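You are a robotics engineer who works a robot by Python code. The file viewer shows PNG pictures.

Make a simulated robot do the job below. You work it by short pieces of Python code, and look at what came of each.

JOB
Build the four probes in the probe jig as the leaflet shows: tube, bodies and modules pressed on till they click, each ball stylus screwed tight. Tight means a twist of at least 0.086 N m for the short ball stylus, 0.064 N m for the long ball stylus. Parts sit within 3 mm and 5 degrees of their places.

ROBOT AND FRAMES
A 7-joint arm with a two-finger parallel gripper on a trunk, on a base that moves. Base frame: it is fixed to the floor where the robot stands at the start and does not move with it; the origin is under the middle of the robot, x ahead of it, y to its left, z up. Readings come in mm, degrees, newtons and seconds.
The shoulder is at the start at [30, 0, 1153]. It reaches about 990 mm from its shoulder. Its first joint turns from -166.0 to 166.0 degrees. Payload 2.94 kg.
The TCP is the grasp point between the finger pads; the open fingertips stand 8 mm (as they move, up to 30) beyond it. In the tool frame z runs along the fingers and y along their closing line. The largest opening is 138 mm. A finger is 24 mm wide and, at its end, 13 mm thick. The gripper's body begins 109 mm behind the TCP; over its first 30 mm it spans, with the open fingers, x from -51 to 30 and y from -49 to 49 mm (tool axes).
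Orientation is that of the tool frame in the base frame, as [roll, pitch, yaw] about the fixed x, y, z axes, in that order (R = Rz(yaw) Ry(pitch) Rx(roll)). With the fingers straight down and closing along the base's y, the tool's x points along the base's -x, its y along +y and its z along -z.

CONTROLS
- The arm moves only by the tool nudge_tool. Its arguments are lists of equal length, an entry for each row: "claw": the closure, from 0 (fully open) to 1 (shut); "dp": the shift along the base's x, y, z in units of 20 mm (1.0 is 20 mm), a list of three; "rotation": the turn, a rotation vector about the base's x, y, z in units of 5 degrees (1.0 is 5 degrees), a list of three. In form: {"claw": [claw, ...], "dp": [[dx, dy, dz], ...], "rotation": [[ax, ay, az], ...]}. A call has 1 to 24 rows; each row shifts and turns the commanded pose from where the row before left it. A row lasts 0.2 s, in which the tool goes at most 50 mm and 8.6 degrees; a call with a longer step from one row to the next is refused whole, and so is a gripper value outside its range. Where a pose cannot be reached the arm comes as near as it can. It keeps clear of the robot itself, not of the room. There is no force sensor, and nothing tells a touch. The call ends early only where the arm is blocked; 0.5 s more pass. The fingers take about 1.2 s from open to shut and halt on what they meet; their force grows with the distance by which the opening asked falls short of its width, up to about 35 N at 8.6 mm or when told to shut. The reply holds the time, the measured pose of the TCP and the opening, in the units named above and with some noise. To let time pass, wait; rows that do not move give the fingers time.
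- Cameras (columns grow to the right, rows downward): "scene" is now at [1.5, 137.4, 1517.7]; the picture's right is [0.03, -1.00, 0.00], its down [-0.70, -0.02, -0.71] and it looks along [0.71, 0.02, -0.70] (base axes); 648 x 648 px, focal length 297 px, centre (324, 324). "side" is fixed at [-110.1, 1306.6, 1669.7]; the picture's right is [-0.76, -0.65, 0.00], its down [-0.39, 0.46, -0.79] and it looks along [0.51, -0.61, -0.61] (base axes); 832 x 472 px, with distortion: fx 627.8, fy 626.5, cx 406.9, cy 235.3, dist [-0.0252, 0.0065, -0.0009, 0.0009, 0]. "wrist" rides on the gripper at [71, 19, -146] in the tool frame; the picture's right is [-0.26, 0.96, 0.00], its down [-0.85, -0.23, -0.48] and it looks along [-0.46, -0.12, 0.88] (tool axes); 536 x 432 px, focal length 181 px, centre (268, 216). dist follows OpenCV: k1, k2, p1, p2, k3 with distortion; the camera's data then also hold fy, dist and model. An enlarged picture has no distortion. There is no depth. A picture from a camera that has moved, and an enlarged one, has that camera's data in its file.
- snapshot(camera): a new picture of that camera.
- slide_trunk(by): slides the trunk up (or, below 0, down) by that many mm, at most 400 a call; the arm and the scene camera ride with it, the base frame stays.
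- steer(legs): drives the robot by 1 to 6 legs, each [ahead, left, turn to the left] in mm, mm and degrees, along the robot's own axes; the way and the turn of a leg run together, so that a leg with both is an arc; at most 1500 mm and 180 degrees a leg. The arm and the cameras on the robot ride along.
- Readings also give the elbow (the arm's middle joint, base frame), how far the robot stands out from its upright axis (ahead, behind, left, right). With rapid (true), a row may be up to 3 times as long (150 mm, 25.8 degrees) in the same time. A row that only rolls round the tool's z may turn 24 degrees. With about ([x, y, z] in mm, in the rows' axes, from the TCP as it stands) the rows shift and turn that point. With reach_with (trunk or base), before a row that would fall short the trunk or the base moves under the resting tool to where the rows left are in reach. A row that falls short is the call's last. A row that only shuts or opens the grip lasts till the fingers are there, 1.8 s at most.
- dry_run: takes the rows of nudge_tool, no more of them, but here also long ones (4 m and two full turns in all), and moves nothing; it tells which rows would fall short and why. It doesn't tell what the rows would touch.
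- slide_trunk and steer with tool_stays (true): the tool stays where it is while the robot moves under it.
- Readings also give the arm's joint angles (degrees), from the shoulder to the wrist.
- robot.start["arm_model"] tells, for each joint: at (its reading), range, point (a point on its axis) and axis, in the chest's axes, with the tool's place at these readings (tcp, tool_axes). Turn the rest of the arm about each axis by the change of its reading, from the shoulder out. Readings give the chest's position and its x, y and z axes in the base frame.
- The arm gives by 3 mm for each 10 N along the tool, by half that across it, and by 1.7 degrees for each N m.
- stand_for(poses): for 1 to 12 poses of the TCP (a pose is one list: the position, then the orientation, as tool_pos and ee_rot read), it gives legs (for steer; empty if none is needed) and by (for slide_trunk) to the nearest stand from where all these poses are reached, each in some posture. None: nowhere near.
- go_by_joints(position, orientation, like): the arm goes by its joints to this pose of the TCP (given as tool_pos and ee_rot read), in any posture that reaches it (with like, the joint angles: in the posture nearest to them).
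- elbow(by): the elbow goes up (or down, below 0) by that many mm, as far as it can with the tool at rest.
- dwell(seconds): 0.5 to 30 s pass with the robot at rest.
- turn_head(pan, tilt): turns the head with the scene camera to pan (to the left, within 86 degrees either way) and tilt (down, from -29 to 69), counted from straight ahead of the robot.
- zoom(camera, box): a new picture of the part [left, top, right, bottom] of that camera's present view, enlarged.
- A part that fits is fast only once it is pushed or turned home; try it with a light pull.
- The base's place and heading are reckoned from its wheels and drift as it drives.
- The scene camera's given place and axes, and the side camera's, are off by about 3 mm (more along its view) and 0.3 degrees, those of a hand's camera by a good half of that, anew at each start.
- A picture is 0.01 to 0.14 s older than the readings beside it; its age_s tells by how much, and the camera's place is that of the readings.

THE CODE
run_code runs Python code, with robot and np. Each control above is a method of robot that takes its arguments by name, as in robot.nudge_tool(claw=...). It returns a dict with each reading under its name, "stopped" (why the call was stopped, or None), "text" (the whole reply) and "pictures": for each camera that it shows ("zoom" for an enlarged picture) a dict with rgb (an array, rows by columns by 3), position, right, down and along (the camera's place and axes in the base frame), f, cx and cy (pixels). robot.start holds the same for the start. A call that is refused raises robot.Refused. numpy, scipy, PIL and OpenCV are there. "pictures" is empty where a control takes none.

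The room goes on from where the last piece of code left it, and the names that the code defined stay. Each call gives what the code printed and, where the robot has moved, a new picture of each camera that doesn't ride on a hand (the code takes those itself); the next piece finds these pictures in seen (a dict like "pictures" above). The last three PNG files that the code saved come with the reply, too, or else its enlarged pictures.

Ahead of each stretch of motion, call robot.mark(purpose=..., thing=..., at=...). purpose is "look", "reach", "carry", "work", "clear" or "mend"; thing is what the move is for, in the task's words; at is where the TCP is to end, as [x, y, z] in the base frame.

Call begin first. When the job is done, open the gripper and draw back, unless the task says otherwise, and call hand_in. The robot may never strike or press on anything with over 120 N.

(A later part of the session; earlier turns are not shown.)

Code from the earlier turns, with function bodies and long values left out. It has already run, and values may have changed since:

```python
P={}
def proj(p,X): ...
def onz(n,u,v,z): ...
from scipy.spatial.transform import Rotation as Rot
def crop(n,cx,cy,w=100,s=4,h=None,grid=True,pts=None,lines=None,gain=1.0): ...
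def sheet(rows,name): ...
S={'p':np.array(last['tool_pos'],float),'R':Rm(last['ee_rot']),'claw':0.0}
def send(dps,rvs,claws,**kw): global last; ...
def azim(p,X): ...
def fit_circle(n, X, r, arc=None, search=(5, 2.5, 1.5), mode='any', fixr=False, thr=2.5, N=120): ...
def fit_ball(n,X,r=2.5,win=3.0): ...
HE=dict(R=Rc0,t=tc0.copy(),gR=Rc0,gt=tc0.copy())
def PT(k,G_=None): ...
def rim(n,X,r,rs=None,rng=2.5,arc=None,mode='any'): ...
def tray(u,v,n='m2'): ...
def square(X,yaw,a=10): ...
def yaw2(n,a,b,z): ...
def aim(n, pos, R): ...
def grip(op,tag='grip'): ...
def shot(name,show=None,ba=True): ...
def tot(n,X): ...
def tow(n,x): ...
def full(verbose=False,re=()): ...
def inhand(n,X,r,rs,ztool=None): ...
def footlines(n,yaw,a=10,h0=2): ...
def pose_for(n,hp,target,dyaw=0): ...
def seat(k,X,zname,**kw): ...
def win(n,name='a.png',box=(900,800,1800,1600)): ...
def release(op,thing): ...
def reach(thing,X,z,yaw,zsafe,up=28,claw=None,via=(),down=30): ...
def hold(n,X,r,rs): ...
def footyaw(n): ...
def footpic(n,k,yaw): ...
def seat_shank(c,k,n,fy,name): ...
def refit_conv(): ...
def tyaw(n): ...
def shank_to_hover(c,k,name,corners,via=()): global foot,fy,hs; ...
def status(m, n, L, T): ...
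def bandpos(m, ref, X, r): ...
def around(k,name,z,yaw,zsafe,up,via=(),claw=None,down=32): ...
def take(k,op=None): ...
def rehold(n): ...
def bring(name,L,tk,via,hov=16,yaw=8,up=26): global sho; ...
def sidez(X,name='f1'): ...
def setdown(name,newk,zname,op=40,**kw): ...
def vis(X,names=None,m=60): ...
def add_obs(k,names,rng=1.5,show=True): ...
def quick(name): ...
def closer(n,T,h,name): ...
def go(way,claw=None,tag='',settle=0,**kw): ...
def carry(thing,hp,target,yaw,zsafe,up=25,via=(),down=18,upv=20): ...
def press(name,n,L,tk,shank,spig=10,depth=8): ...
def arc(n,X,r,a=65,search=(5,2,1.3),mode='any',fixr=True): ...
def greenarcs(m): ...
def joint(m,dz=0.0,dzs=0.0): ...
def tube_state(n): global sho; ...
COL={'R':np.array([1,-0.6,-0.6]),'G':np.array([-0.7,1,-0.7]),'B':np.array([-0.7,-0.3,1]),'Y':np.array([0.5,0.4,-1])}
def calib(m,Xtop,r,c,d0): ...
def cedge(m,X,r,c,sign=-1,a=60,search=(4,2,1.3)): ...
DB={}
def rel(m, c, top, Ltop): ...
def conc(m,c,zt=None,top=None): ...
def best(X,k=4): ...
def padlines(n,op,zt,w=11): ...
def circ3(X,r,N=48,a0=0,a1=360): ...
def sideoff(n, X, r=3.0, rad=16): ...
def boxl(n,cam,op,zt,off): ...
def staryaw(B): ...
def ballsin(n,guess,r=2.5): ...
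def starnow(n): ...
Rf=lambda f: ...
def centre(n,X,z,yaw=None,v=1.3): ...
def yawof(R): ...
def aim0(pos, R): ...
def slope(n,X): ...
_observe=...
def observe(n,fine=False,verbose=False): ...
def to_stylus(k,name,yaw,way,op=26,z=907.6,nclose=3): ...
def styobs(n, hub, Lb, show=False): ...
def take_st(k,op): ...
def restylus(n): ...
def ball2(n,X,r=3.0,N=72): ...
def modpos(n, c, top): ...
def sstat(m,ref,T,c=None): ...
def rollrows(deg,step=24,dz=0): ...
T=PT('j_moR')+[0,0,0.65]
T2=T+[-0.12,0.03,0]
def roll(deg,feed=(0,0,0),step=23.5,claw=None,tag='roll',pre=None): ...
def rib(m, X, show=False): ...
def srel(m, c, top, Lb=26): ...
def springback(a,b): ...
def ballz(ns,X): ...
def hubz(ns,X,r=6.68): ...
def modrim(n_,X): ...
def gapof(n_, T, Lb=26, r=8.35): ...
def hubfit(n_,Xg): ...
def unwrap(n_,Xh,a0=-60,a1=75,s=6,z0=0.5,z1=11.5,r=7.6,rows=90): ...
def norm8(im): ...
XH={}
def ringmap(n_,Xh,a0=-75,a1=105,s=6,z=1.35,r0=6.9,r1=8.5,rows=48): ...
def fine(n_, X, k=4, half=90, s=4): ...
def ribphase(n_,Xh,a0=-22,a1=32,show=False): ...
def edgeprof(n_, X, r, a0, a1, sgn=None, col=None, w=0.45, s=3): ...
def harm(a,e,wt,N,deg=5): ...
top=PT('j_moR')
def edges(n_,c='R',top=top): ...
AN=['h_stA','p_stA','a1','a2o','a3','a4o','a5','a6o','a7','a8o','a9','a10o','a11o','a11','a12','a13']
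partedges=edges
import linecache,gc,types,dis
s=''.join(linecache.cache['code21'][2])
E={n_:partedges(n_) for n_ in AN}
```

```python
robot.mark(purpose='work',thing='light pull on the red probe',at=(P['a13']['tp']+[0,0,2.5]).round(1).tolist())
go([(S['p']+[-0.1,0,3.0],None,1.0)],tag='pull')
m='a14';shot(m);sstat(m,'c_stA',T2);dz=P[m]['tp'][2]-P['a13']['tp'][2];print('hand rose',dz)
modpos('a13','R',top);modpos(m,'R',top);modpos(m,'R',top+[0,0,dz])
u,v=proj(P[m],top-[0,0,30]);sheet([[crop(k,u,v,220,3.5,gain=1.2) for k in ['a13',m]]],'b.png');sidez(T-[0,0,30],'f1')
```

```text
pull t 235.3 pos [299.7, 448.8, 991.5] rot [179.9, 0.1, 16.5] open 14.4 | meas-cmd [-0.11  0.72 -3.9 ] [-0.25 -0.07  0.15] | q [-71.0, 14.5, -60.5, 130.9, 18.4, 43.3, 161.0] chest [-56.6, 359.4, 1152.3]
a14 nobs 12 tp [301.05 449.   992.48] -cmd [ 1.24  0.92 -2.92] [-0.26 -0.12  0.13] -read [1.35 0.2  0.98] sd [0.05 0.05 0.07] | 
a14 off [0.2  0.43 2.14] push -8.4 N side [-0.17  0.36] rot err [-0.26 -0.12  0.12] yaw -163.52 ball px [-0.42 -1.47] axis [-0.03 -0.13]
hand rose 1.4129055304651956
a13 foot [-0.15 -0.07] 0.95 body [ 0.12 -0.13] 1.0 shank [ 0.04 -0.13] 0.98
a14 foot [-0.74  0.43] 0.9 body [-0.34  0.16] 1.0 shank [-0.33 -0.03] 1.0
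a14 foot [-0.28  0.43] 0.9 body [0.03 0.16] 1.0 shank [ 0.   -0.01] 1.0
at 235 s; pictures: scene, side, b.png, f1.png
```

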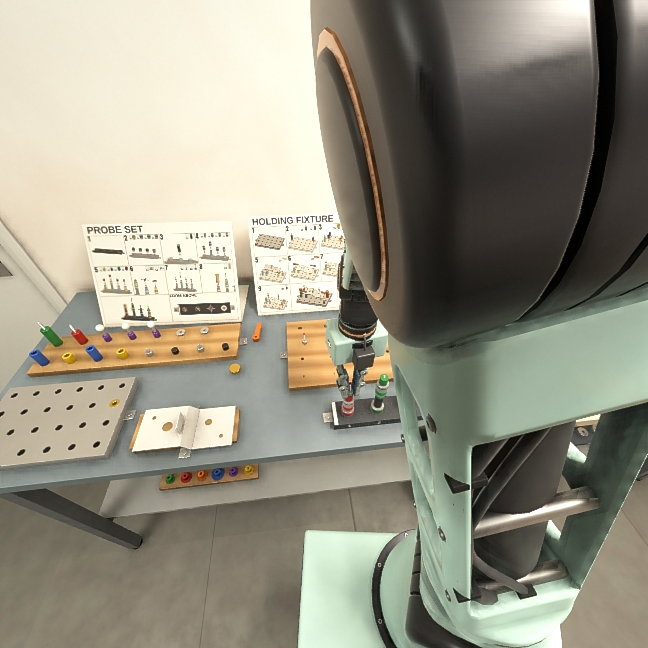

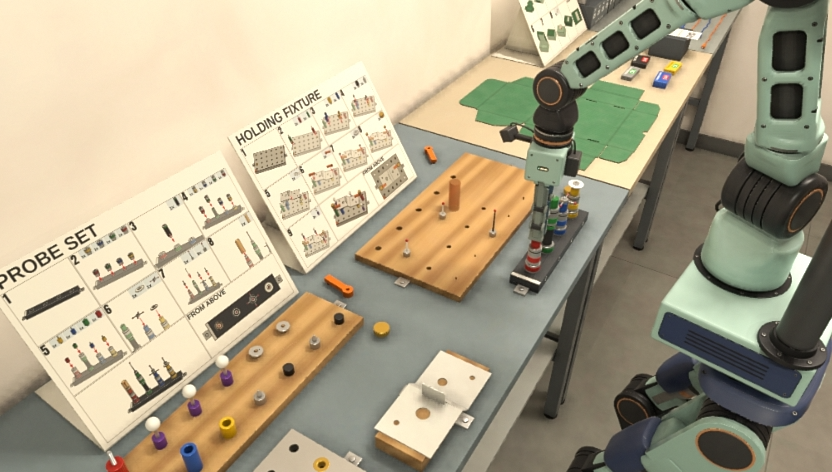

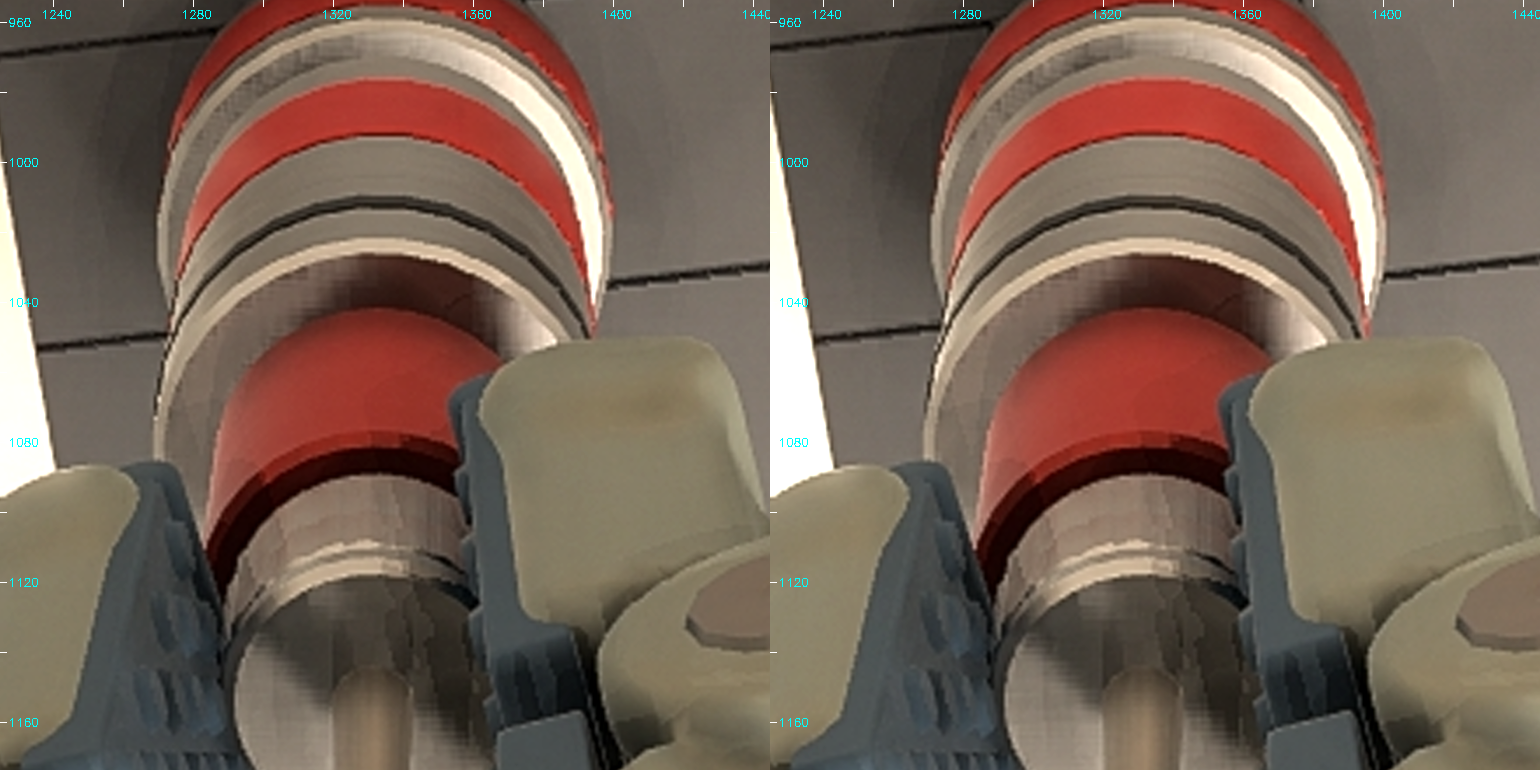

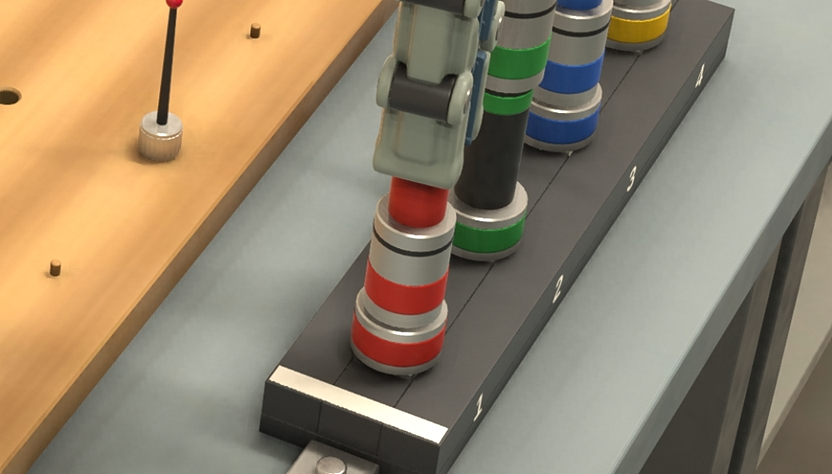

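```python
robot.mark(purpose='work',thing='check the twist of the short ball stylus on the red probe',at=P['a13']['tp'].round(1).tolist())
go([(S['p']+[-0.1,-0.1,-3.0],None,1.5)],tag='down')
grip(20,'open');roll(-30,feed=(0.4,0.1,0.3),tag='back');grip(10.4)
def look(m,c,top,Xh,Lb=26,ref=None):
    shot(m);b=onz(m,*ball2(m,Xh+[0,0,Lb])['uv'],Xh[2]+Lb);XH[m]=hubfit(m,b-[0,0,Lb]);ph=ribphase(m,XH[m],show=True)
    print('   hub in tool',tot(m,XH[m]).round(2),'tp',P[m]['tp'].round(2),'yaw %.2f'%yawof(P[m]['tR']),'yaw err %.2f'%(yawof(P[m]['tR'])-yawof(P[m]['cR'])))
    try:
        e=partedges(m,c,top);print('   facets',' | '.join('%s %5.2f (%2.0f)'%(k,harm(*v,32)[0],1000*harm(*v,32)[1]) for k,v in e.items()))
    except Exception as ex: print('   facets',ex)
    return ph
Xh=T+[0,0,12]
look('a15','R',top,Xh)
roll(7.5,tag='twist');look('a16','R',top,Xh)
roll(7.5,tag='twist');look('a17','R',top,Xh)
u,v=proj(P['a17'],Xh);sheet([[crop(k,u,v-20,150,4,gain=1.2) for k in ['a15','a16','a17']]],'b.png')
```

```text
down t 236.3 pos [300.9, 448.7, 992.4] rot [-180.0, -0.1, 16.4] open 14.4 | meas-cmd [1.19 0.72 0.  ] [-0.1  -0.24  0.05] | q [-70.7, 14.6, -60.3, 131.1, 18.7, 43.0, 160.7] chest [-56.8, 359.4, 1152.4]
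open t 236.8 pos [300.8, 448.7, 992.4] rot [-180.0, -0.1, 16.4] open 20.0 | meas-cmd [1.09 0.72 0.  ] [-0.1  -0.24  0.05] | q [-70.7, 14.6, -60.3, 131.2, 18.7, 42.9, 160.8] chest [-56.8, 359.4, 1152.3]
back t 237.8 pos [301.8, 448.2, 990.7] rot [-180.0, 0.1, 46.6] open 20.0 | meas-cmd [ 1.69  0.12 -2.  ] [-0.2  -0.07  0.25] | q [-64.5, 12.7, -53.1, 131.0, 15.1, 42.3, 134.0] chest [-56.7, 359.5, 1152.3]
grip t 238.5 pos [301.8, 448.1, 990.7] rot [-180.0, 0.1, 46.6] open 14.2 | meas-cmd [ 1.69  0.02 -2.  ] [-0.2  -0.07  0.25] | q [-64.4, 12.7, -53.1, 131.0, 15.1, 42.3, 133.9] chest [-56.8, 359.4, 1152.3]
a15 nobs 14 tp [301.54 448.85 990.82] -cmd [ 1.43  0.77 -1.88] [-0.15 -0.14  0.27] -read [-0.26  0.75  0.12] sd [0.05 0.06 0.07] | 
a15 ribs in hand 13.6 in room 3.0 amp 0.050 res 0.043 r 7.72
   hub in tool [-1.14  0.16 19.82] tp [301.54 448.85 990.82] yaw -133.38 yaw err 0.27
   facets mod  0.18 ( 6) | body  6.89 (22) | shank  6.70 (17)
twist t 239.2 pos [301.5, 449.4, 991.0] rot [179.9, 0.0, 39.3] open 14.2 | meas-cmd [ 1.39  1.32 -1.7 ] [-0.21 -0.21  0.45] | q [-65.8, 13.1, -54.5, 130.9, 15.8, 42.4, 140.8] chest [-56.8, 359.4, 1152.3]
a16 nobs 13 tp [301.67 449.48 990.83] -cmd [ 1.56  1.41 -1.87] [-0.21 -0.17  0.49] -read [ 0.17  0.08 -0.17] sd [0.05 0.06 0.07] | 
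a16 ribs in hand 14.0 in room 10.3 amp 0.050 res 0.032 r 7.70
   hub in tool [-1.11  0.16 19.83] tp [301.67 449.48 990.83] yaw -140.66 yaw err 0.49
   facets mod  5.22 (10) | body  5.99 (18) | shank  6.43 (17)
twist t 239.9 pos [301.4, 449.2, 991.0] rot [180.0, 0.4, 31.3] open 14.2 | meas-cmd [ 1.29  1.12 -1.7 ] [-0.34  0.2  -0.05] | q [-66.9, 13.8, -55.9, 130.6, 16.7, 43.1, 147.7] chest [-56.7, 359.5, 1152.3]
a17 nobs 13 tp [301.62 449.27 990.84] -cmd [ 1.51  1.19 -1.86] [-0.34  0.2   0.05] -read [ 0.22  0.07 -0.16] sd [0.05 0.05 0.07] | 
a17 ribs in hand 13.1 in room 3.3 amp 0.052 res 0.043 r 7.68
   hub in tool [-1.15  0.16 19.86] tp [301.62 449.27 990.84] yaw -148.60 yaw err 0.05
   facets mod  0.35 (11) | body  6.77 (15) | shank  6.93 (21)
at 240 s; pictures: scene, side, b.png
```

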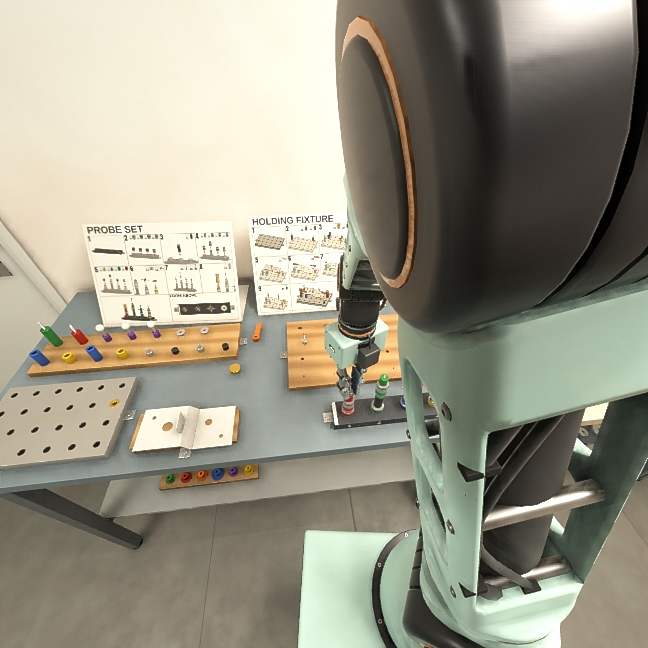

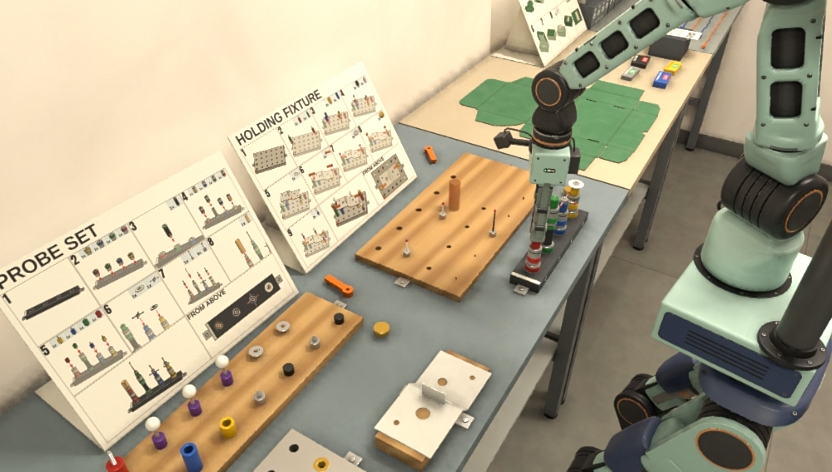

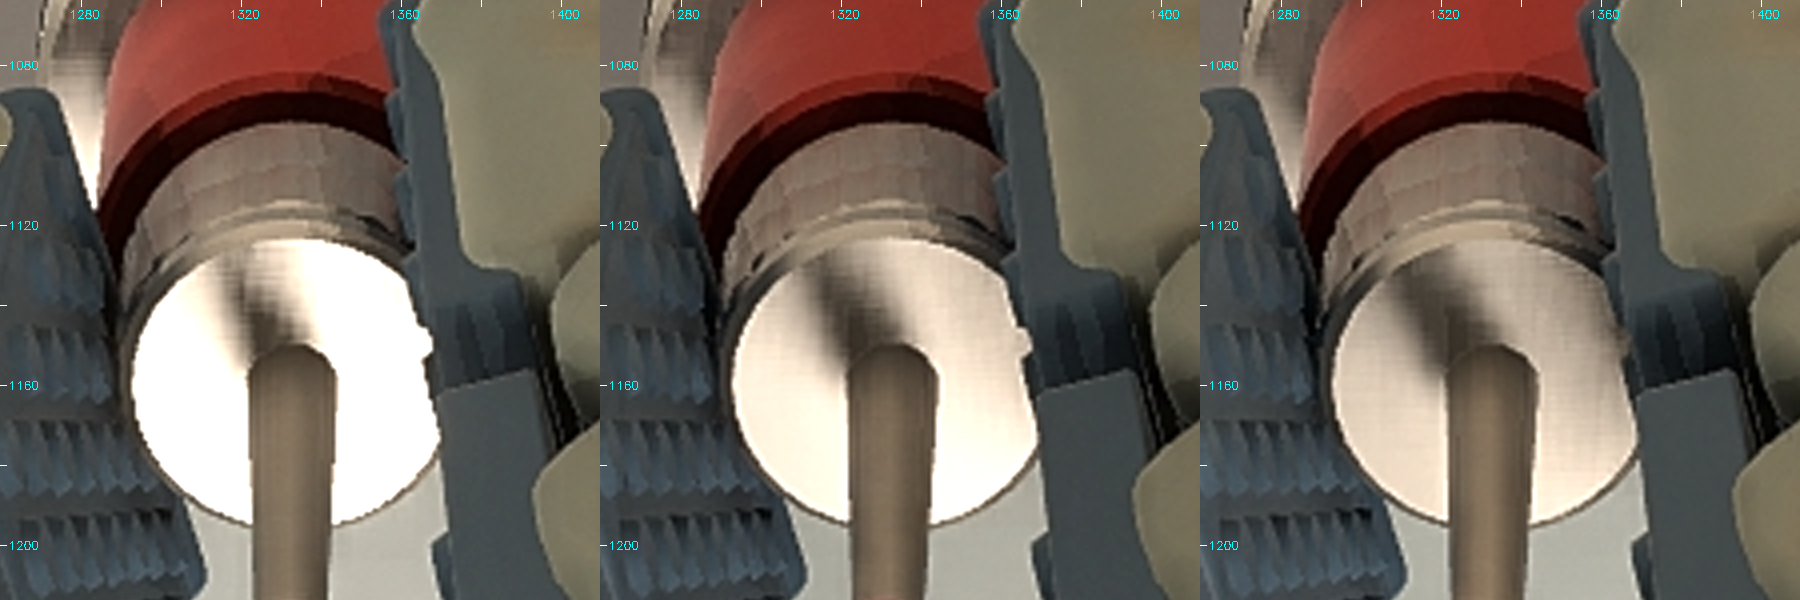

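```python
for k,r_,rs_ in [('moR',9,[9]),('moB',9,[9]),('moY',9,[9]),('moG',9,[9]),('boR',5.2,[5.2,11.7]),('boB',5.2,[5.2,11.7]),('boY',5.2,[5.2,11.7]),('boG',5.2,[5.2,11.7])]:
    g='g_'+k;x0=tot(g,rim(g,PT(k),r_,rs_)['X']);out=[]
    for pre in ['h_','p_','u_']:
        m=pre+k;p=P[m];x=tot(m,rim(m,tow(m,x0),r_,rs_)['X']);slip=(x0[0]-x[0])/((HE['t'][0]-x0[0])/(x0[2]-HE['t'][2]))
        out.append('%s defl %.2f slip %.2f open %.1f'%(pre,(p['tp']-p['cp'])[2],slip,p['rd']['opening']))
    print(k,'top z in tool %.1f'%x0[2],' | '.join(out))
for m in ['p1_tube','p2_tube','r1_tube','r2_tube','r3_tube','r4_tube','r5_tube','r6_tube','r7_tube','r8_tube','t1','t2','t3','t4']: print(m,(P[m]['tp']-P[m]['cp']).round(2),P[m]['tp'].round(1),P[m]['rd']['opening'])
fine('a17',XH['a17']-[0,0,14],k=4,half=95,s=4)
def modphase(nF,n_,Tm,a0=-60,a1=22):
    X=fit_circle(n_,Tm,8.35,arc=(-50,50),search=(3,1.5,1.2),fixr=True,N=240,thr=2)['X'];out=[]
    f=fit_circle(n_,Tm-[0,0,20],9.0,arc=(-55,55),search=(5,2,1.3),fixr=True,N=200,thr=2)['X']
    for nm,XX,r_,kw in [('top',X,8.35,dict(w=0.35)),('foot',f,9.0,dict(col=[-1,1,0],w=0.35))]:
        ph,am=harm(*edgeprof(nF,XX,r_,a0,a1,**kw),32,deg=4);out.append('%s %.2f (%.0f)'%(nm,ph,am*1000))
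    return ' | '.join(out)
for n_ in ['a12','a13','a17']: print(n_,'F',modphase(n_+'F',n_,T),'   plain',modphase(n_,n_,T))
for n_ in ['a2o','a4o','a6o','a8o','a10o','a11o']: print(n_,modphase(n_,n_,T,-70,60))
sheet([[np.clip(P[k]['rgb'][:400]*1.5,0,255).astype(np.uint8)] for k in['a12F','a13F','a17F']],'a.png')
```

```text
moR top z in tool 12.0 h_ defl -0.81 slip -0.17 open 17.9 | p_ defl 6.74 slip -0.09 open 17.9 | u_ defl -1.83 slip -0.08 open 17.9
moB top z in tool 14.2 h_ defl -0.32 slip -0.06 open 18.0 | p_ defl 7.35 slip 0.28 open 18.0 | u_ defl -1.78 slip 0.36 open 18.0
moY top z in tool 14.3 h_ defl -0.65 slip -0.07 open 18.1 | p_ defl 7.13 slip 0.07 open 18.1 | u_ defl -1.61 slip 0.10 open 18.1
moG top z in tool 13.7 h_ defl -0.70 slip -0.16 open 18.0 | p_ defl 6.82 slip 0.38 open 18.0 | u_ defl -1.46 slip 0.46 open 18.0
boR top z in tool 4.3 h_ defl -0.79 slip -0.03 open 25.0 | p_ defl 7.19 slip -0.03 open 25.0 | u_ defl -1.24 slip -0.03 open 25.0
boB top z in tool 4.0 h_ defl -1.26 slip 0.02 open 25.1 | p_ defl 6.71 slip 0.05 open 25.1 | u_ defl -2.44 slip 0.07 open 25.1
boY top z in tool 3.6 h_ defl -1.36 slip 0.02 open 24.9 | p_ defl 6.75 slip 0.01 open 24.9 | u_ defl -1.94 slip 0.01 open 24.9
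boG top z in tool 3.9 h_ defl -0.16 slip -0.06 open 24.8 | p_ defl 7.75 slip 0.16 open 24.8 | u_ defl -2.25 slip 0.20 open 24.8
p1_tube [ 0.26 -0.72  2.27] [312.6 378.6 952.5] 19.9
p2_tube [ 0.59 -1.    7.22] [312.7 378.5 952.5] 19.9
r1_tube [ 0.97 -0.58  2.57] [ 312.1  378.8 1021.8] 18.0
r2_tube [ 1.7  -0.79  7.45] [ 312.7  378.6 1019.1] 18.0
r3_tube [ 0.99 -0.81 -0.2 ] [ 311.6  378.7 1019.3] 18.0
r4_tube [ 0.52 -0.75 -0.42] [ 311.5  378.8 1023.5] 18.0
r5_tube [ 1.22 -0.11  5.21] [ 311.7  378.9 1019.2] 18.0
r6_tube [ 0.59 -0.19 -0.79] [ 311.7  379.  1022.2] 18.0
r7_tube [ 1.93 -0.8  11.92] [ 311.9  378.2 1017.4] 18.0
r8_tube [ 0.28 -0.66 -0.43] [ 311.3  378.6 1020.8] 18.0
t1 [-0.03 -0.77 -0.86] [323.6 380.5 933.3] 20.0
t2 [ 0.54 -0.78 -0.17] [324.2 380.5 982. ] 20.0
t3 [ 0.66 -0.6  -0.3 ] [324.4 380.6 952.5] 20.0
t4 [ 2.04 -0.19  3.76] [323.8 380.7 933.3] 20.0
a12 F top 9.11 (2) | foot 11.11 (2)    plain top 5.23 (9) | foot 2.80 (11)
a13 F top 2.44 (1) | foot 5.21 (6)    plain top 8.66 (6) | foot 5.63 (8)
a17 F top 10.31 (24) | foot 6.68 (5)    plain top 10.32 (29) | foot 4.10 (10)
a2o top 6.50 (21) | foot 4.04 (14)
a4o top 6.37 (14) | foot 5.49 (20)
a6o top 6.10 (14) | foot 7.78 (8)
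a8o top 5.59 (15) | foot 4.12 (8)
a10o top 0.38 (19) | foot 11.15 (13)
a11o top 2.42 (8) | foot 10.99 (14)
at 240 s; pictures: a.png
```

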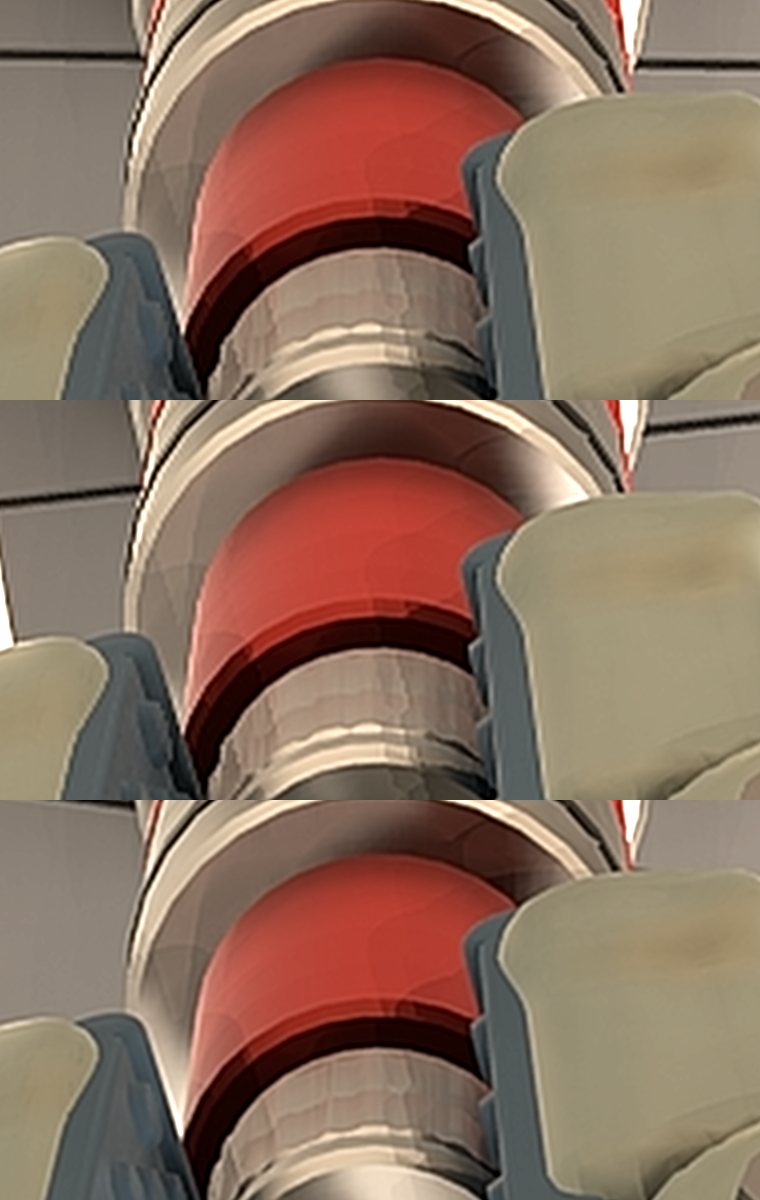

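```python
grip(12.6);send([np.zeros(3)]*2,[np.zeros(3)]*2,[S['claw']]*2)
look('a18','R',top,Xh)
roll(7.5,tag='twist');look('a19','R',top,Xh)
fine('a19',XH['a19']-[0,0,14],k=4,half=95,s=4);print(modphase('a19F','a19',T));ribphase('a19F',XH['a19'],show=True);ribphase('a17F',XH['a17'],show=True)
u,v=proj(P['a17'],Xh);sheet([[crop(k,u,v-20,150,4,gain=1.2) for k in ['a17','a18','a19']]],'b.png')
```

```text
grip t 240.6 pos [301.3, 449.0, 990.6] rot [-179.8, 0.2, 31.4] open 14.2 | meas-cmd [ 1.19  0.92 -2.1 ] [-0.06  0.13  0.05] | q [-66.7, 13.7, -55.9, 130.8, 17.0, 43.0, 147.4] chest [-56.8, 359.4, 1152.3]
a18 nobs 13 tp [301.1  449.33 990.73] -cmd [ 0.99  1.26 -1.97] [-0.04  0.2   0.05] -read [-0.3   0.43  0.13] sd [0.05 0.05 0.07] | 
a18 ribs in hand 13.2 in room 3.2 amp 0.068 res 0.044 r 7.70
   hub in tool [-0.18  0.08 19.74] tp [301.1  449.33 990.73] yaw -148.60 yaw err 0.05
   facets mod 10.92 ( 7) | body  6.25 (22) | shank  6.47 (22)
twist t 241.8 pos [301.5, 448.5, 990.5] rot [-179.8, 0.1, 24.1] open 14.2 | meas-cmd [ 1.39  0.42 -2.2 ] [0.01 0.03 0.25] | q [-67.9, 14.1, -57.4, 130.8, 17.8, 43.1, 153.8] chest [-56.8, 359.4, 1152.3]
a19 nobs 11 tp [301.23 448.86 990.68] -cmd [ 1.12  0.79 -2.02] [-0.04  0.15  0.4 ] -read [-0.27  0.36  0.18] sd [0.06 0.05 0.07] | 
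a19 ribs in hand 11.2 in room 13.1 amp 0.067 res 0.042 r 7.68
   hub in tool [-0.31  0.14 19.69] tp [301.23 448.86 990.68] yaw -155.75 yaw err 0.40
   facets mod  4.40 (29) | body  6.29 (22) | shank  6.34 (21)
top 5.64 (10) | foot 4.58 (16)
a19F ribs in hand 11.3 in room 12.9 amp 0.056 res 0.034 r 7.66
a17F ribs in hand 13.5 in room 2.9 amp 0.063 res 0.034 r 7.68
at 242 s; pictures: scene, side, b.png
```

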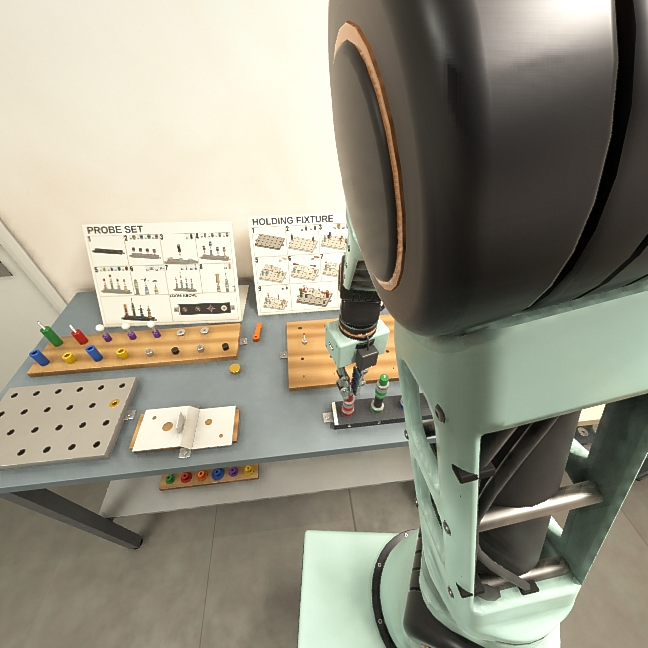

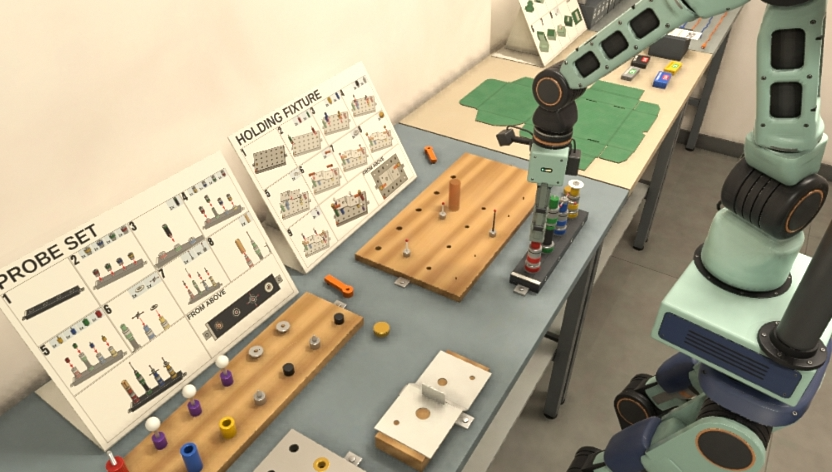

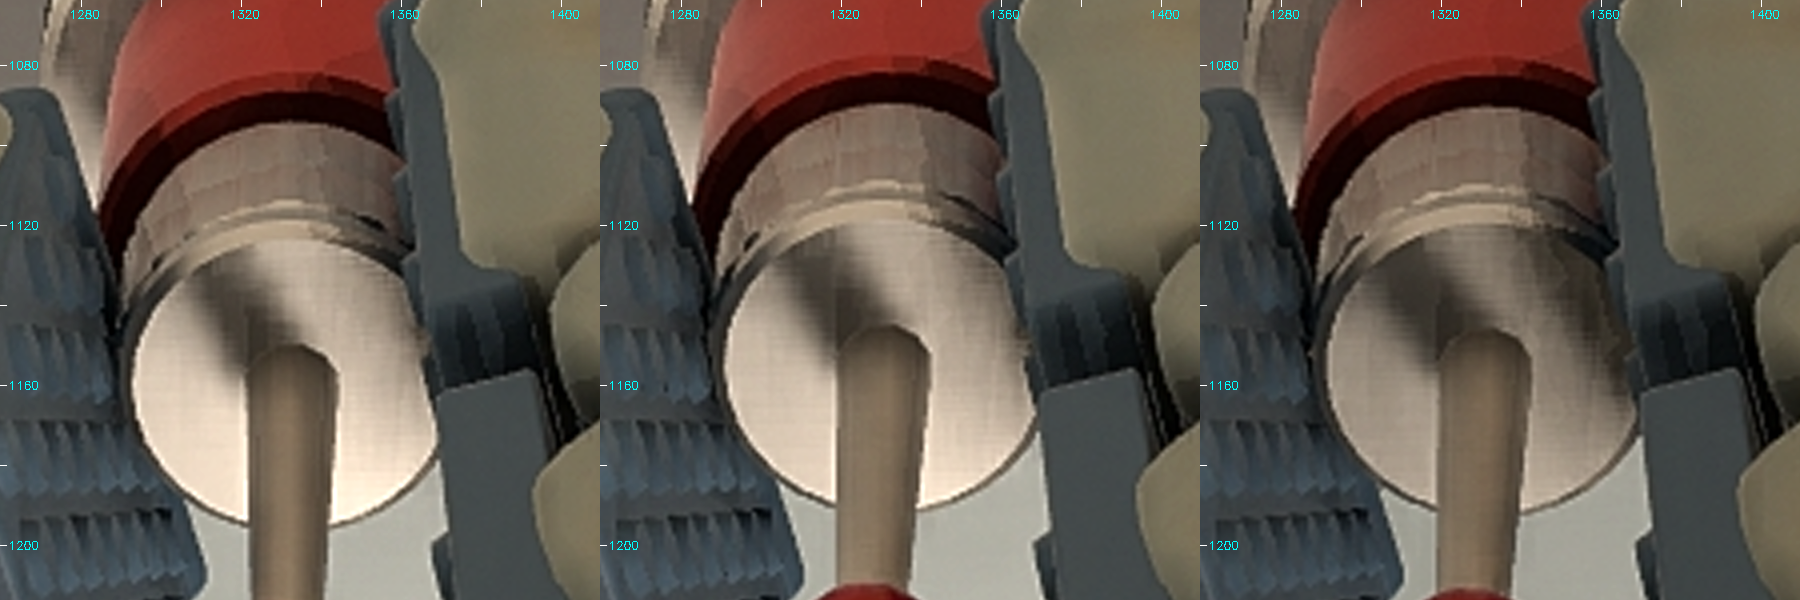

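```python
for m,d in [('a20',2.6),('a21',2.0)]:
    go([(S['p']+[-0.15,-0.25,-d],None,1.4)],tag='push');shot(m)
    print(m,'hand sank %.2f'%(P['a19']['tp'][2]-P[m]['tp'][2]),'deflection %.2f'%(P[m]['tp']-P[m]['cp'])[2])
    if P['a19']['tp'][2]-P[m]['tp'][2]>0.9: break
u,v=proj(P['a17'],Xh);sheet([[crop(k,u,v-20,150,4,gain=1.2) for k in ['a19',m]]],'b.png')
```

```text
push t 242.3 pos [300.3, 448.7, 990.4] rot [-179.8, 0.0, 24.0] open 14.2 | meas-cmd [0.34 0.87 0.3 ] [ 0.05 -0.06  0.15] | q [-67.7, 14.2, -57.3, 130.8, 17.9, 43.0, 153.6] chest [-57.2, 359.3, 1152.5]
a20 nobs 11 tp [301.29 448.62 990.59] -cmd [1.33 0.79 0.49] [-0.02  0.09  0.26] -read [ 0.99 -0.08  0.19] sd [0.06 0.05 0.07] | 
a20 hand sank 0.09 deflection 0.49
push t 243.2 pos [300.6, 447.2, 988.9] rot [-179.8, 0.0, 24.0] open 14.2 | meas-cmd [ 0.79 -0.38  0.8 ] [ 0.05 -0.06  0.15] | q [-67.4, 14.5, -57.0, 131.0, 18.4, 42.6, 153.3] chest [-57.0, 359.3, 1152.4]
a21 nobs 11 tp [301.34 448.71 988.18] -cmd [1.53 1.13 0.09] [0.01 0.05 0.23] -read [ 0.74  1.51 -0.72] sd [0.05 0.05 0.07] | 
a21 hand sank 2.50 deflection 0.09
at 243 s; pictures: scene, side, b.png
```

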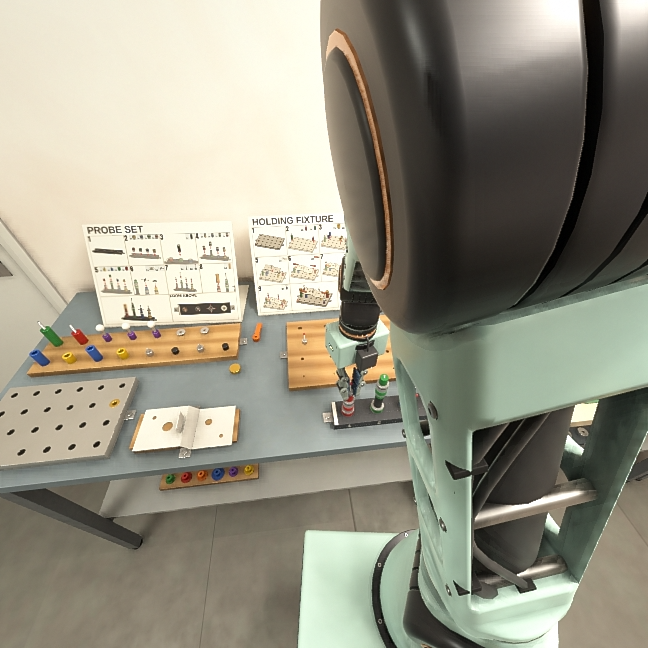

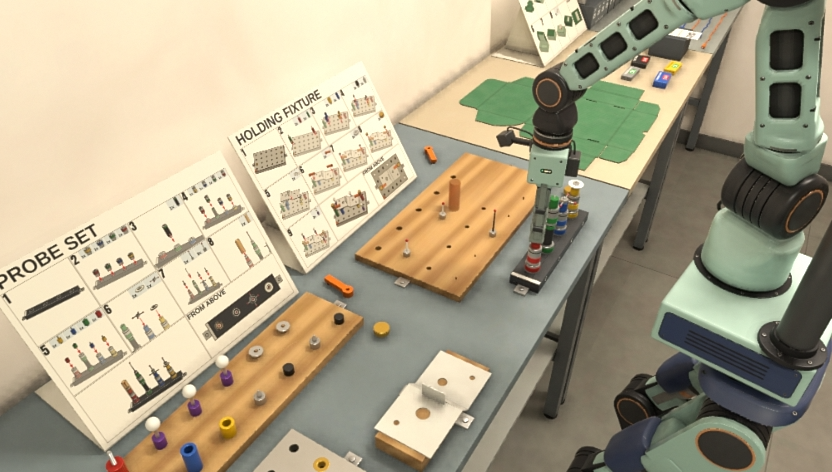

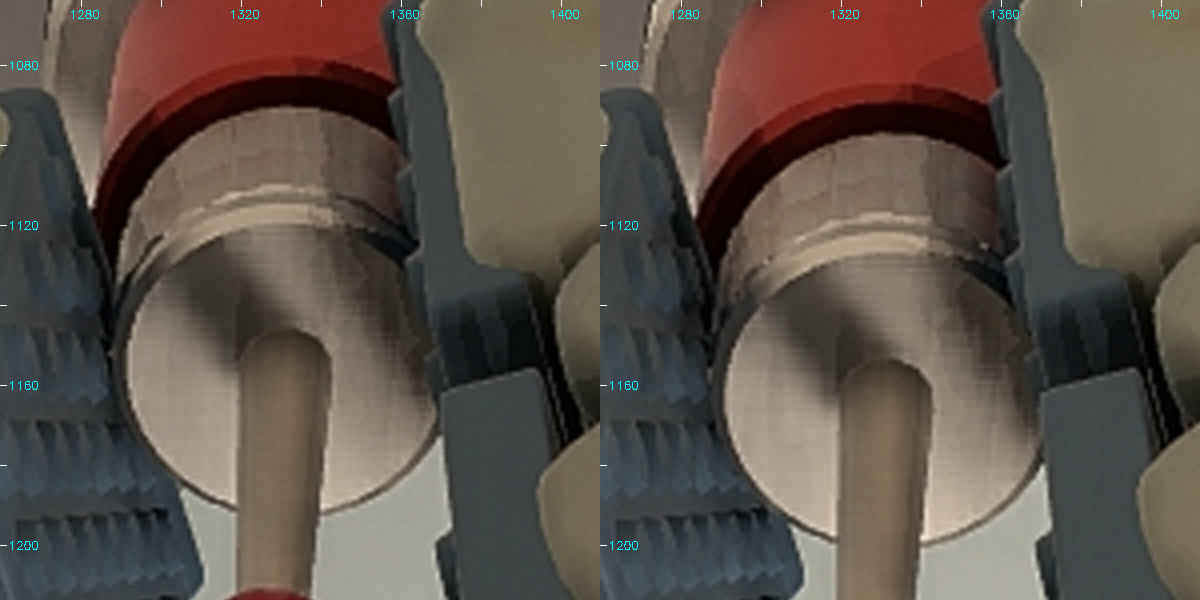

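```python
def modplay(n_,top,c='R',a=60):
    top=np.array(top,float);p=P[n_]
    b=cedge(n_,top-[0,0,19.1+DB[c]],12.7,c,search=(5,2,1.3))['X'];X=np.r_[b[:2],top[2]-19.4]
    f=fit_circle(n_,X+[0,0,0.6],9.0,arc=(-a,a),search=(4,2,1.2),mode=tuple(-COL[c]),fixr=True,N=240,thr=2)
    k=fit_circle(n_,X,11.7,arc=(-a,a),search=(2.0,1.5,1.2),fixr=True,N=240,thr=2)
    az=np.radians(azim(p,X));d=np.array([np.cos(az),np.sin(az)]);e=np.array([-d[1],d[0]]);q=(f['X']-k['X'])[:2];q2=(f['X']-X)[:2]
    print('%-7s'%n_,'module-body top: along %.2f across %.2f'%(q@d,q@e),'| module-band: along %.2f across %.2f'%(q2@d,q2@e),'frac %.2f %.2f'%(f['frac'],k['frac']))
for n_ in ['p_moR','u_moR','h_stA','c_stA','p_stA','a1','a2','a2o','a3','a4','a4o','a5','a6','a6o','a7','a8','a8o','a9','a10','a10o','a11o','a11','a12','a13','a14','a15','a16','a17','a18','a19','a20','a21']:
    try: modplay(n_,top+[0,0,1.41*(n_=='a14')+1.5*(n_=='u_moR')])
    except Exception as ex: print(n_,ex)
```

```text
p_moR   module-body top: along -0.21 across -0.04 | module-band: along -0.10 across 0.05 frac 0.84 0.72
u_moR   module-body top: along -0.34 across -0.06 | module-band: along 0.11 across 0.04 frac 0.82 0.70
h_stA   module-body top: along -0.25 across 0.04 | module-band: along -0.11 across 0.00 frac 1.00 0.88
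c_stA   module-body top: along -0.24 across 0.03 | module-band: along -0.10 across -0.00 frac 0.97 0.93
p_stA   module-body top: along -0.24 across -0.02 | module-band: along -0.15 across -0.04 frac 0.96 0.90
a1      module-body top: along -0.24 across 0.00 | module-band: along 0.10 across -0.13 frac 0.95 0.74
a2      module-body top: along -0.18 across -0.03 | module-band: along -0.04 across 0.05 frac 0.94 0.97
a2o     module-body top: along -0.18 across -0.01 | module-band: along -0.09 across 0.03 frac 1.00 0.99
a3      module-body top: along -0.24 across 0.02 | module-band: along -0.12 across 0.00 frac 0.99 0.99
a4      module-body top: along -0.20 across 0.00 | module-band: along 0.07 across 0.07 frac 0.95 0.97
a4o     module-body top: along -0.19 across -0.02 | module-band: along -0.10 across 0.02 frac 1.00 1.00
a5      module-body top: along -0.23 across 0.03 | module-band: along -0.06 across -0.12 frac 0.94 0.96
a6      module-body top: along -0.19 across -0.04 | module-band: along -0.07 across 0.03 frac 0.91 0.95
a6o     module-body top: along -0.19 across -0.01 | module-band: along -0.11 across 0.02 frac 1.00 0.96
a7      module-body top: along -0.23 across -0.00 | module-band: along -0.12 across 0.01 frac 0.93 0.94
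a8      module-body top: along -0.19 across -0.06 | module-band: along -0.09 across -0.01 frac 0.89 0.91
a8o     module-body top: along -0.21 across -0.03 | module-band: along -0.13 across -0.00 frac 1.00 0.96
a9      module-body top: along -0.23 across -0.07 | module-band: along -0.08 across -0.21 frac 0.82 0.69
a10     module-body top: along -0.22 across -0.14 | module-band: along -0.33 across -0.12 frac 0.80 0.90
a10o    module-body top: along -0.23 across -0.09 | module-band: along -0.15 across -0.05 frac 1.00 0.97
a11o    module-body top: along -0.29 across 0.02 | module-band: along -0.15 across 0.06 frac 1.00 0.88
a11     module-body top: along -0.27 across 0.02 | module-band: along -0.09 across -0.13 frac 0.91 0.86
a12     module-body top: along -0.19 across -0.05 | module-band: along -0.06 across 0.09 frac 0.90 0.94
a13     module-body top: along -0.20 across -0.04 | module-band: along -0.10 across 0.02 frac 0.90 0.94
a14     module-body top: along -0.18 across -0.08 | module-band: along -0.13 across 0.24 frac 0.91 0.94
a15     module-body top: along -0.20 across -0.11 | module-band: along -0.12 across 0.01 frac 0.84 0.93
a16     module-body top: along -0.21 across -0.06 | module-band: along -0.03 across 0.24 frac 0.82 0.93
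a17     module-body top: along -0.19 across -0.06 | module-band: along -0.24 across 0.20 frac 0.82 0.91
a18     module-body top: along -0.19 across -0.06 | module-band: along -0.09 across 0.41 frac 0.90 0.94
a19     module-body top: along -0.20 across -0.02 | module-band: along -0.13 across 0.15 frac 0.89 0.89
a20     module-body top: along -0.20 across -0.01 | module-band: along -0.10 across 0.06 frac 0.89 0.90
a21     module-body top: along -0.19 across -0.01 | module-band: along -0.17 across 0.07 frac 0.79 0.90
at 243 s; pictures: none, as the robot has not moved
```

```python
robot.mark(purpose='work',thing='tighten the short ball stylus on the red probe while pressing',at=(P['a19']['tp']+[0,0,1.5]).round(1).tolist())
go([(S['p']+[0,0,1.2],None,1.2)],tag='ease');grip(20,'open')
go([(S['p']+[0.2,-0.3,4.6],Rot.from_rotvec([0,0,30],degrees=True)*S['R'],45)],tag='up');grip(None)
def look2(m):
    look(m,'R',top,Xh);print('   deflection',(P[m]['tp']-P[m]['cp']).round(2),modphase(m,m,T))
look2('a22')
go([(S['p']+[-0.4,0,-7.2],None,2.4)],tag='press');look2('a23')
roll(7.5,tag='twist');look2('a24')
roll(7.5,tag='twist');look2('a25')
u,v=proj(P['a24'],Xh);sheet([[crop(k,u,v-20,150,3,gain=1.2) for k in ['a22','a23','a24','a25']]],'b.png')
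```

```text
ease t 243.4 pos [300.7, 447.2, 988.9] rot [-179.8, 0.0, 24.0] open 14.2 | meas-cmd [ 0.89 -0.38 -0.4 ] [ 0.05 -0.06  0.15] | q [-67.4, 14.5, -57.0, 131.0, 18.4, 42.7, 153.3] chest [-56.9, 359.4, 1152.3]
open t 244.0 pos [301.2, 447.7, 988.0] rot [-179.8, 0.1, 24.0] open 20.1 | meas-cmd [ 1.39  0.12 -1.3 ] [0.01 0.03 0.15] | q [-67.6, 14.4, -57.1, 131.1, 18.2, 42.6, 153.5] chest [-56.8, 359.5, 1152.3]
up t 245.4 pos [300.7, 448.1, 992.4] rot [-179.8, 0.2, 54.0] open 20.1 | meas-cmd [ 0.69  0.82 -1.5 ] [-0.09  0.09  0.15] | q [-62.4, 12.0, -50.8, 130.8, 13.7, 42.7, 127.7] chest [-56.8, 359.4, 1152.3]
grip t 246.1 pos [299.9, 447.1, 991.6] rot [-179.9, 0.2, 54.0] open 14.2 | meas-cmd [-0.11 -0.18 -2.3 ] [-0.14  0.01  0.15] | q [-62.3, 12.1, -50.7, 130.8, 13.9, 42.5, 127.6] chest [-56.7, 359.4, 1152.3]
a22 nobs 14 tp [301.04 448.38 991.63] -cmd [ 1.03  1.1  -2.27] [-0.09  0.02  0.25] -read [1.14 1.28 0.03] sd [0.06 0.05 0.08] | 
a22 ribs in hand 10.0 in room 14.1 amp 0.082 res 0.036 r 7.66
   hub in tool [-0.02  0.13 20.64] tp [301.04 448.38 991.63] yaw -125.90 yaw err 0.25
   facets mod  1.14 ( 5) | body  6.61 (14) | shank  5.84 (18)
   deflection [ 1.03  1.1  -2.27] top 4.04 (32) | foot 0.14 (11)
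press t 247.3 pos [300.0, 447.0, 991.4] rot [-179.9, -0.1, 54.0] open 14.2 | meas-cmd [ 0.39 -0.28  4.7 ] [ 0.1  -0.17  0.15] | q [-61.9, 12.4, -50.5, 130.7, 14.4, 42.4, 127.0] chest [-57.4, 358.7, 1152.8]
a23 nobs 15 tp [301.12 448.29 991.44] -cmd [1.51 1.02 4.74] [ 0.07 -0.14  0.3 ] -read [1.12 1.29 0.04] sd [0.06 0.05 0.07] | 
a23 ribs in hand 9.9 in room 14.3 amp 0.081 res 0.036 r 7.66
   hub in tool [ 0.06  0.18 20.44] tp [301.12 448.29 991.44] yaw -125.85 yaw err 0.30
   facets mod  3.52 (12) | body  6.33 (21) | shank  5.82 (18)
   deflection [1.51 1.02 4.74] top 4.03 (31) | foot 3.57 (15)
twist t 248.1 pos [299.9, 447.1, 991.4] rot [-180.0, 0.0, 46.8] open 14.2 | meas-cmd [ 0.29 -0.18  4.7 ] [-0.04 -0.19  0.45] | q [-63.4, 12.6, -52.0, 130.8, 14.8, 42.3, 134.1] chest [-57.4, 358.9, 1152.6]
a24 nobs 14 tp [301.15 448.32 991.46] -cmd [1.54 1.05 4.76] [ 0.02 -0.22  0.45] -read [1.25 1.22 0.06] sd [0.05 0.06 0.07] | 
a24 ribs in hand 9.7 in room 7.1 amp 0.072 res 0.037 r 7.62
   hub in tool [ 0.07  0.19 20.47] tp [301.15 448.32 991.46] yaw -133.20 yaw err 0.45
   facets mod  4.40 (28) | body  6.76 (18) | shank  6.36 (15)
   deflection [1.54 1.05 4.76] top 4.18 (21) | foot 4.20 (20)
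twist t 248.8 pos [300.1, 446.9, 991.4] rot [-179.8, -0.2, 39.1] open 14.2 | meas-cmd [ 0.49 -0.38  4.7 ] [ 0.24 -0.22  0.25] | q [-64.3, 12.9, -53.5, 130.9, 15.9, 42.4, 140.5] chest [-57.4, 358.8, 1152.6]
a25 nobs 13 tp [301.31 448.14 991.42] -cmd [1.7  0.87 4.72] [ 0.26 -0.23  0.25] -read [1.21 1.24 0.02] sd [0.05 0.06 0.07] | 
a25 ribs in hand 9.9 in room 14.2 amp 0.068 res 0.041 r 7.66
   hub in tool [ 0.05  0.19 20.42] tp [301.31 448.14 991.42] yaw -140.90 yaw err 0.25
   facets mod  4.34 (26) | body  5.50 (15) | shank  6.08 (20)
   deflection [1.7  0.87 4.72] top 6.57 (15) | foot 4.32 (30)
at 249 s; pictures: scene, side, b.png
```

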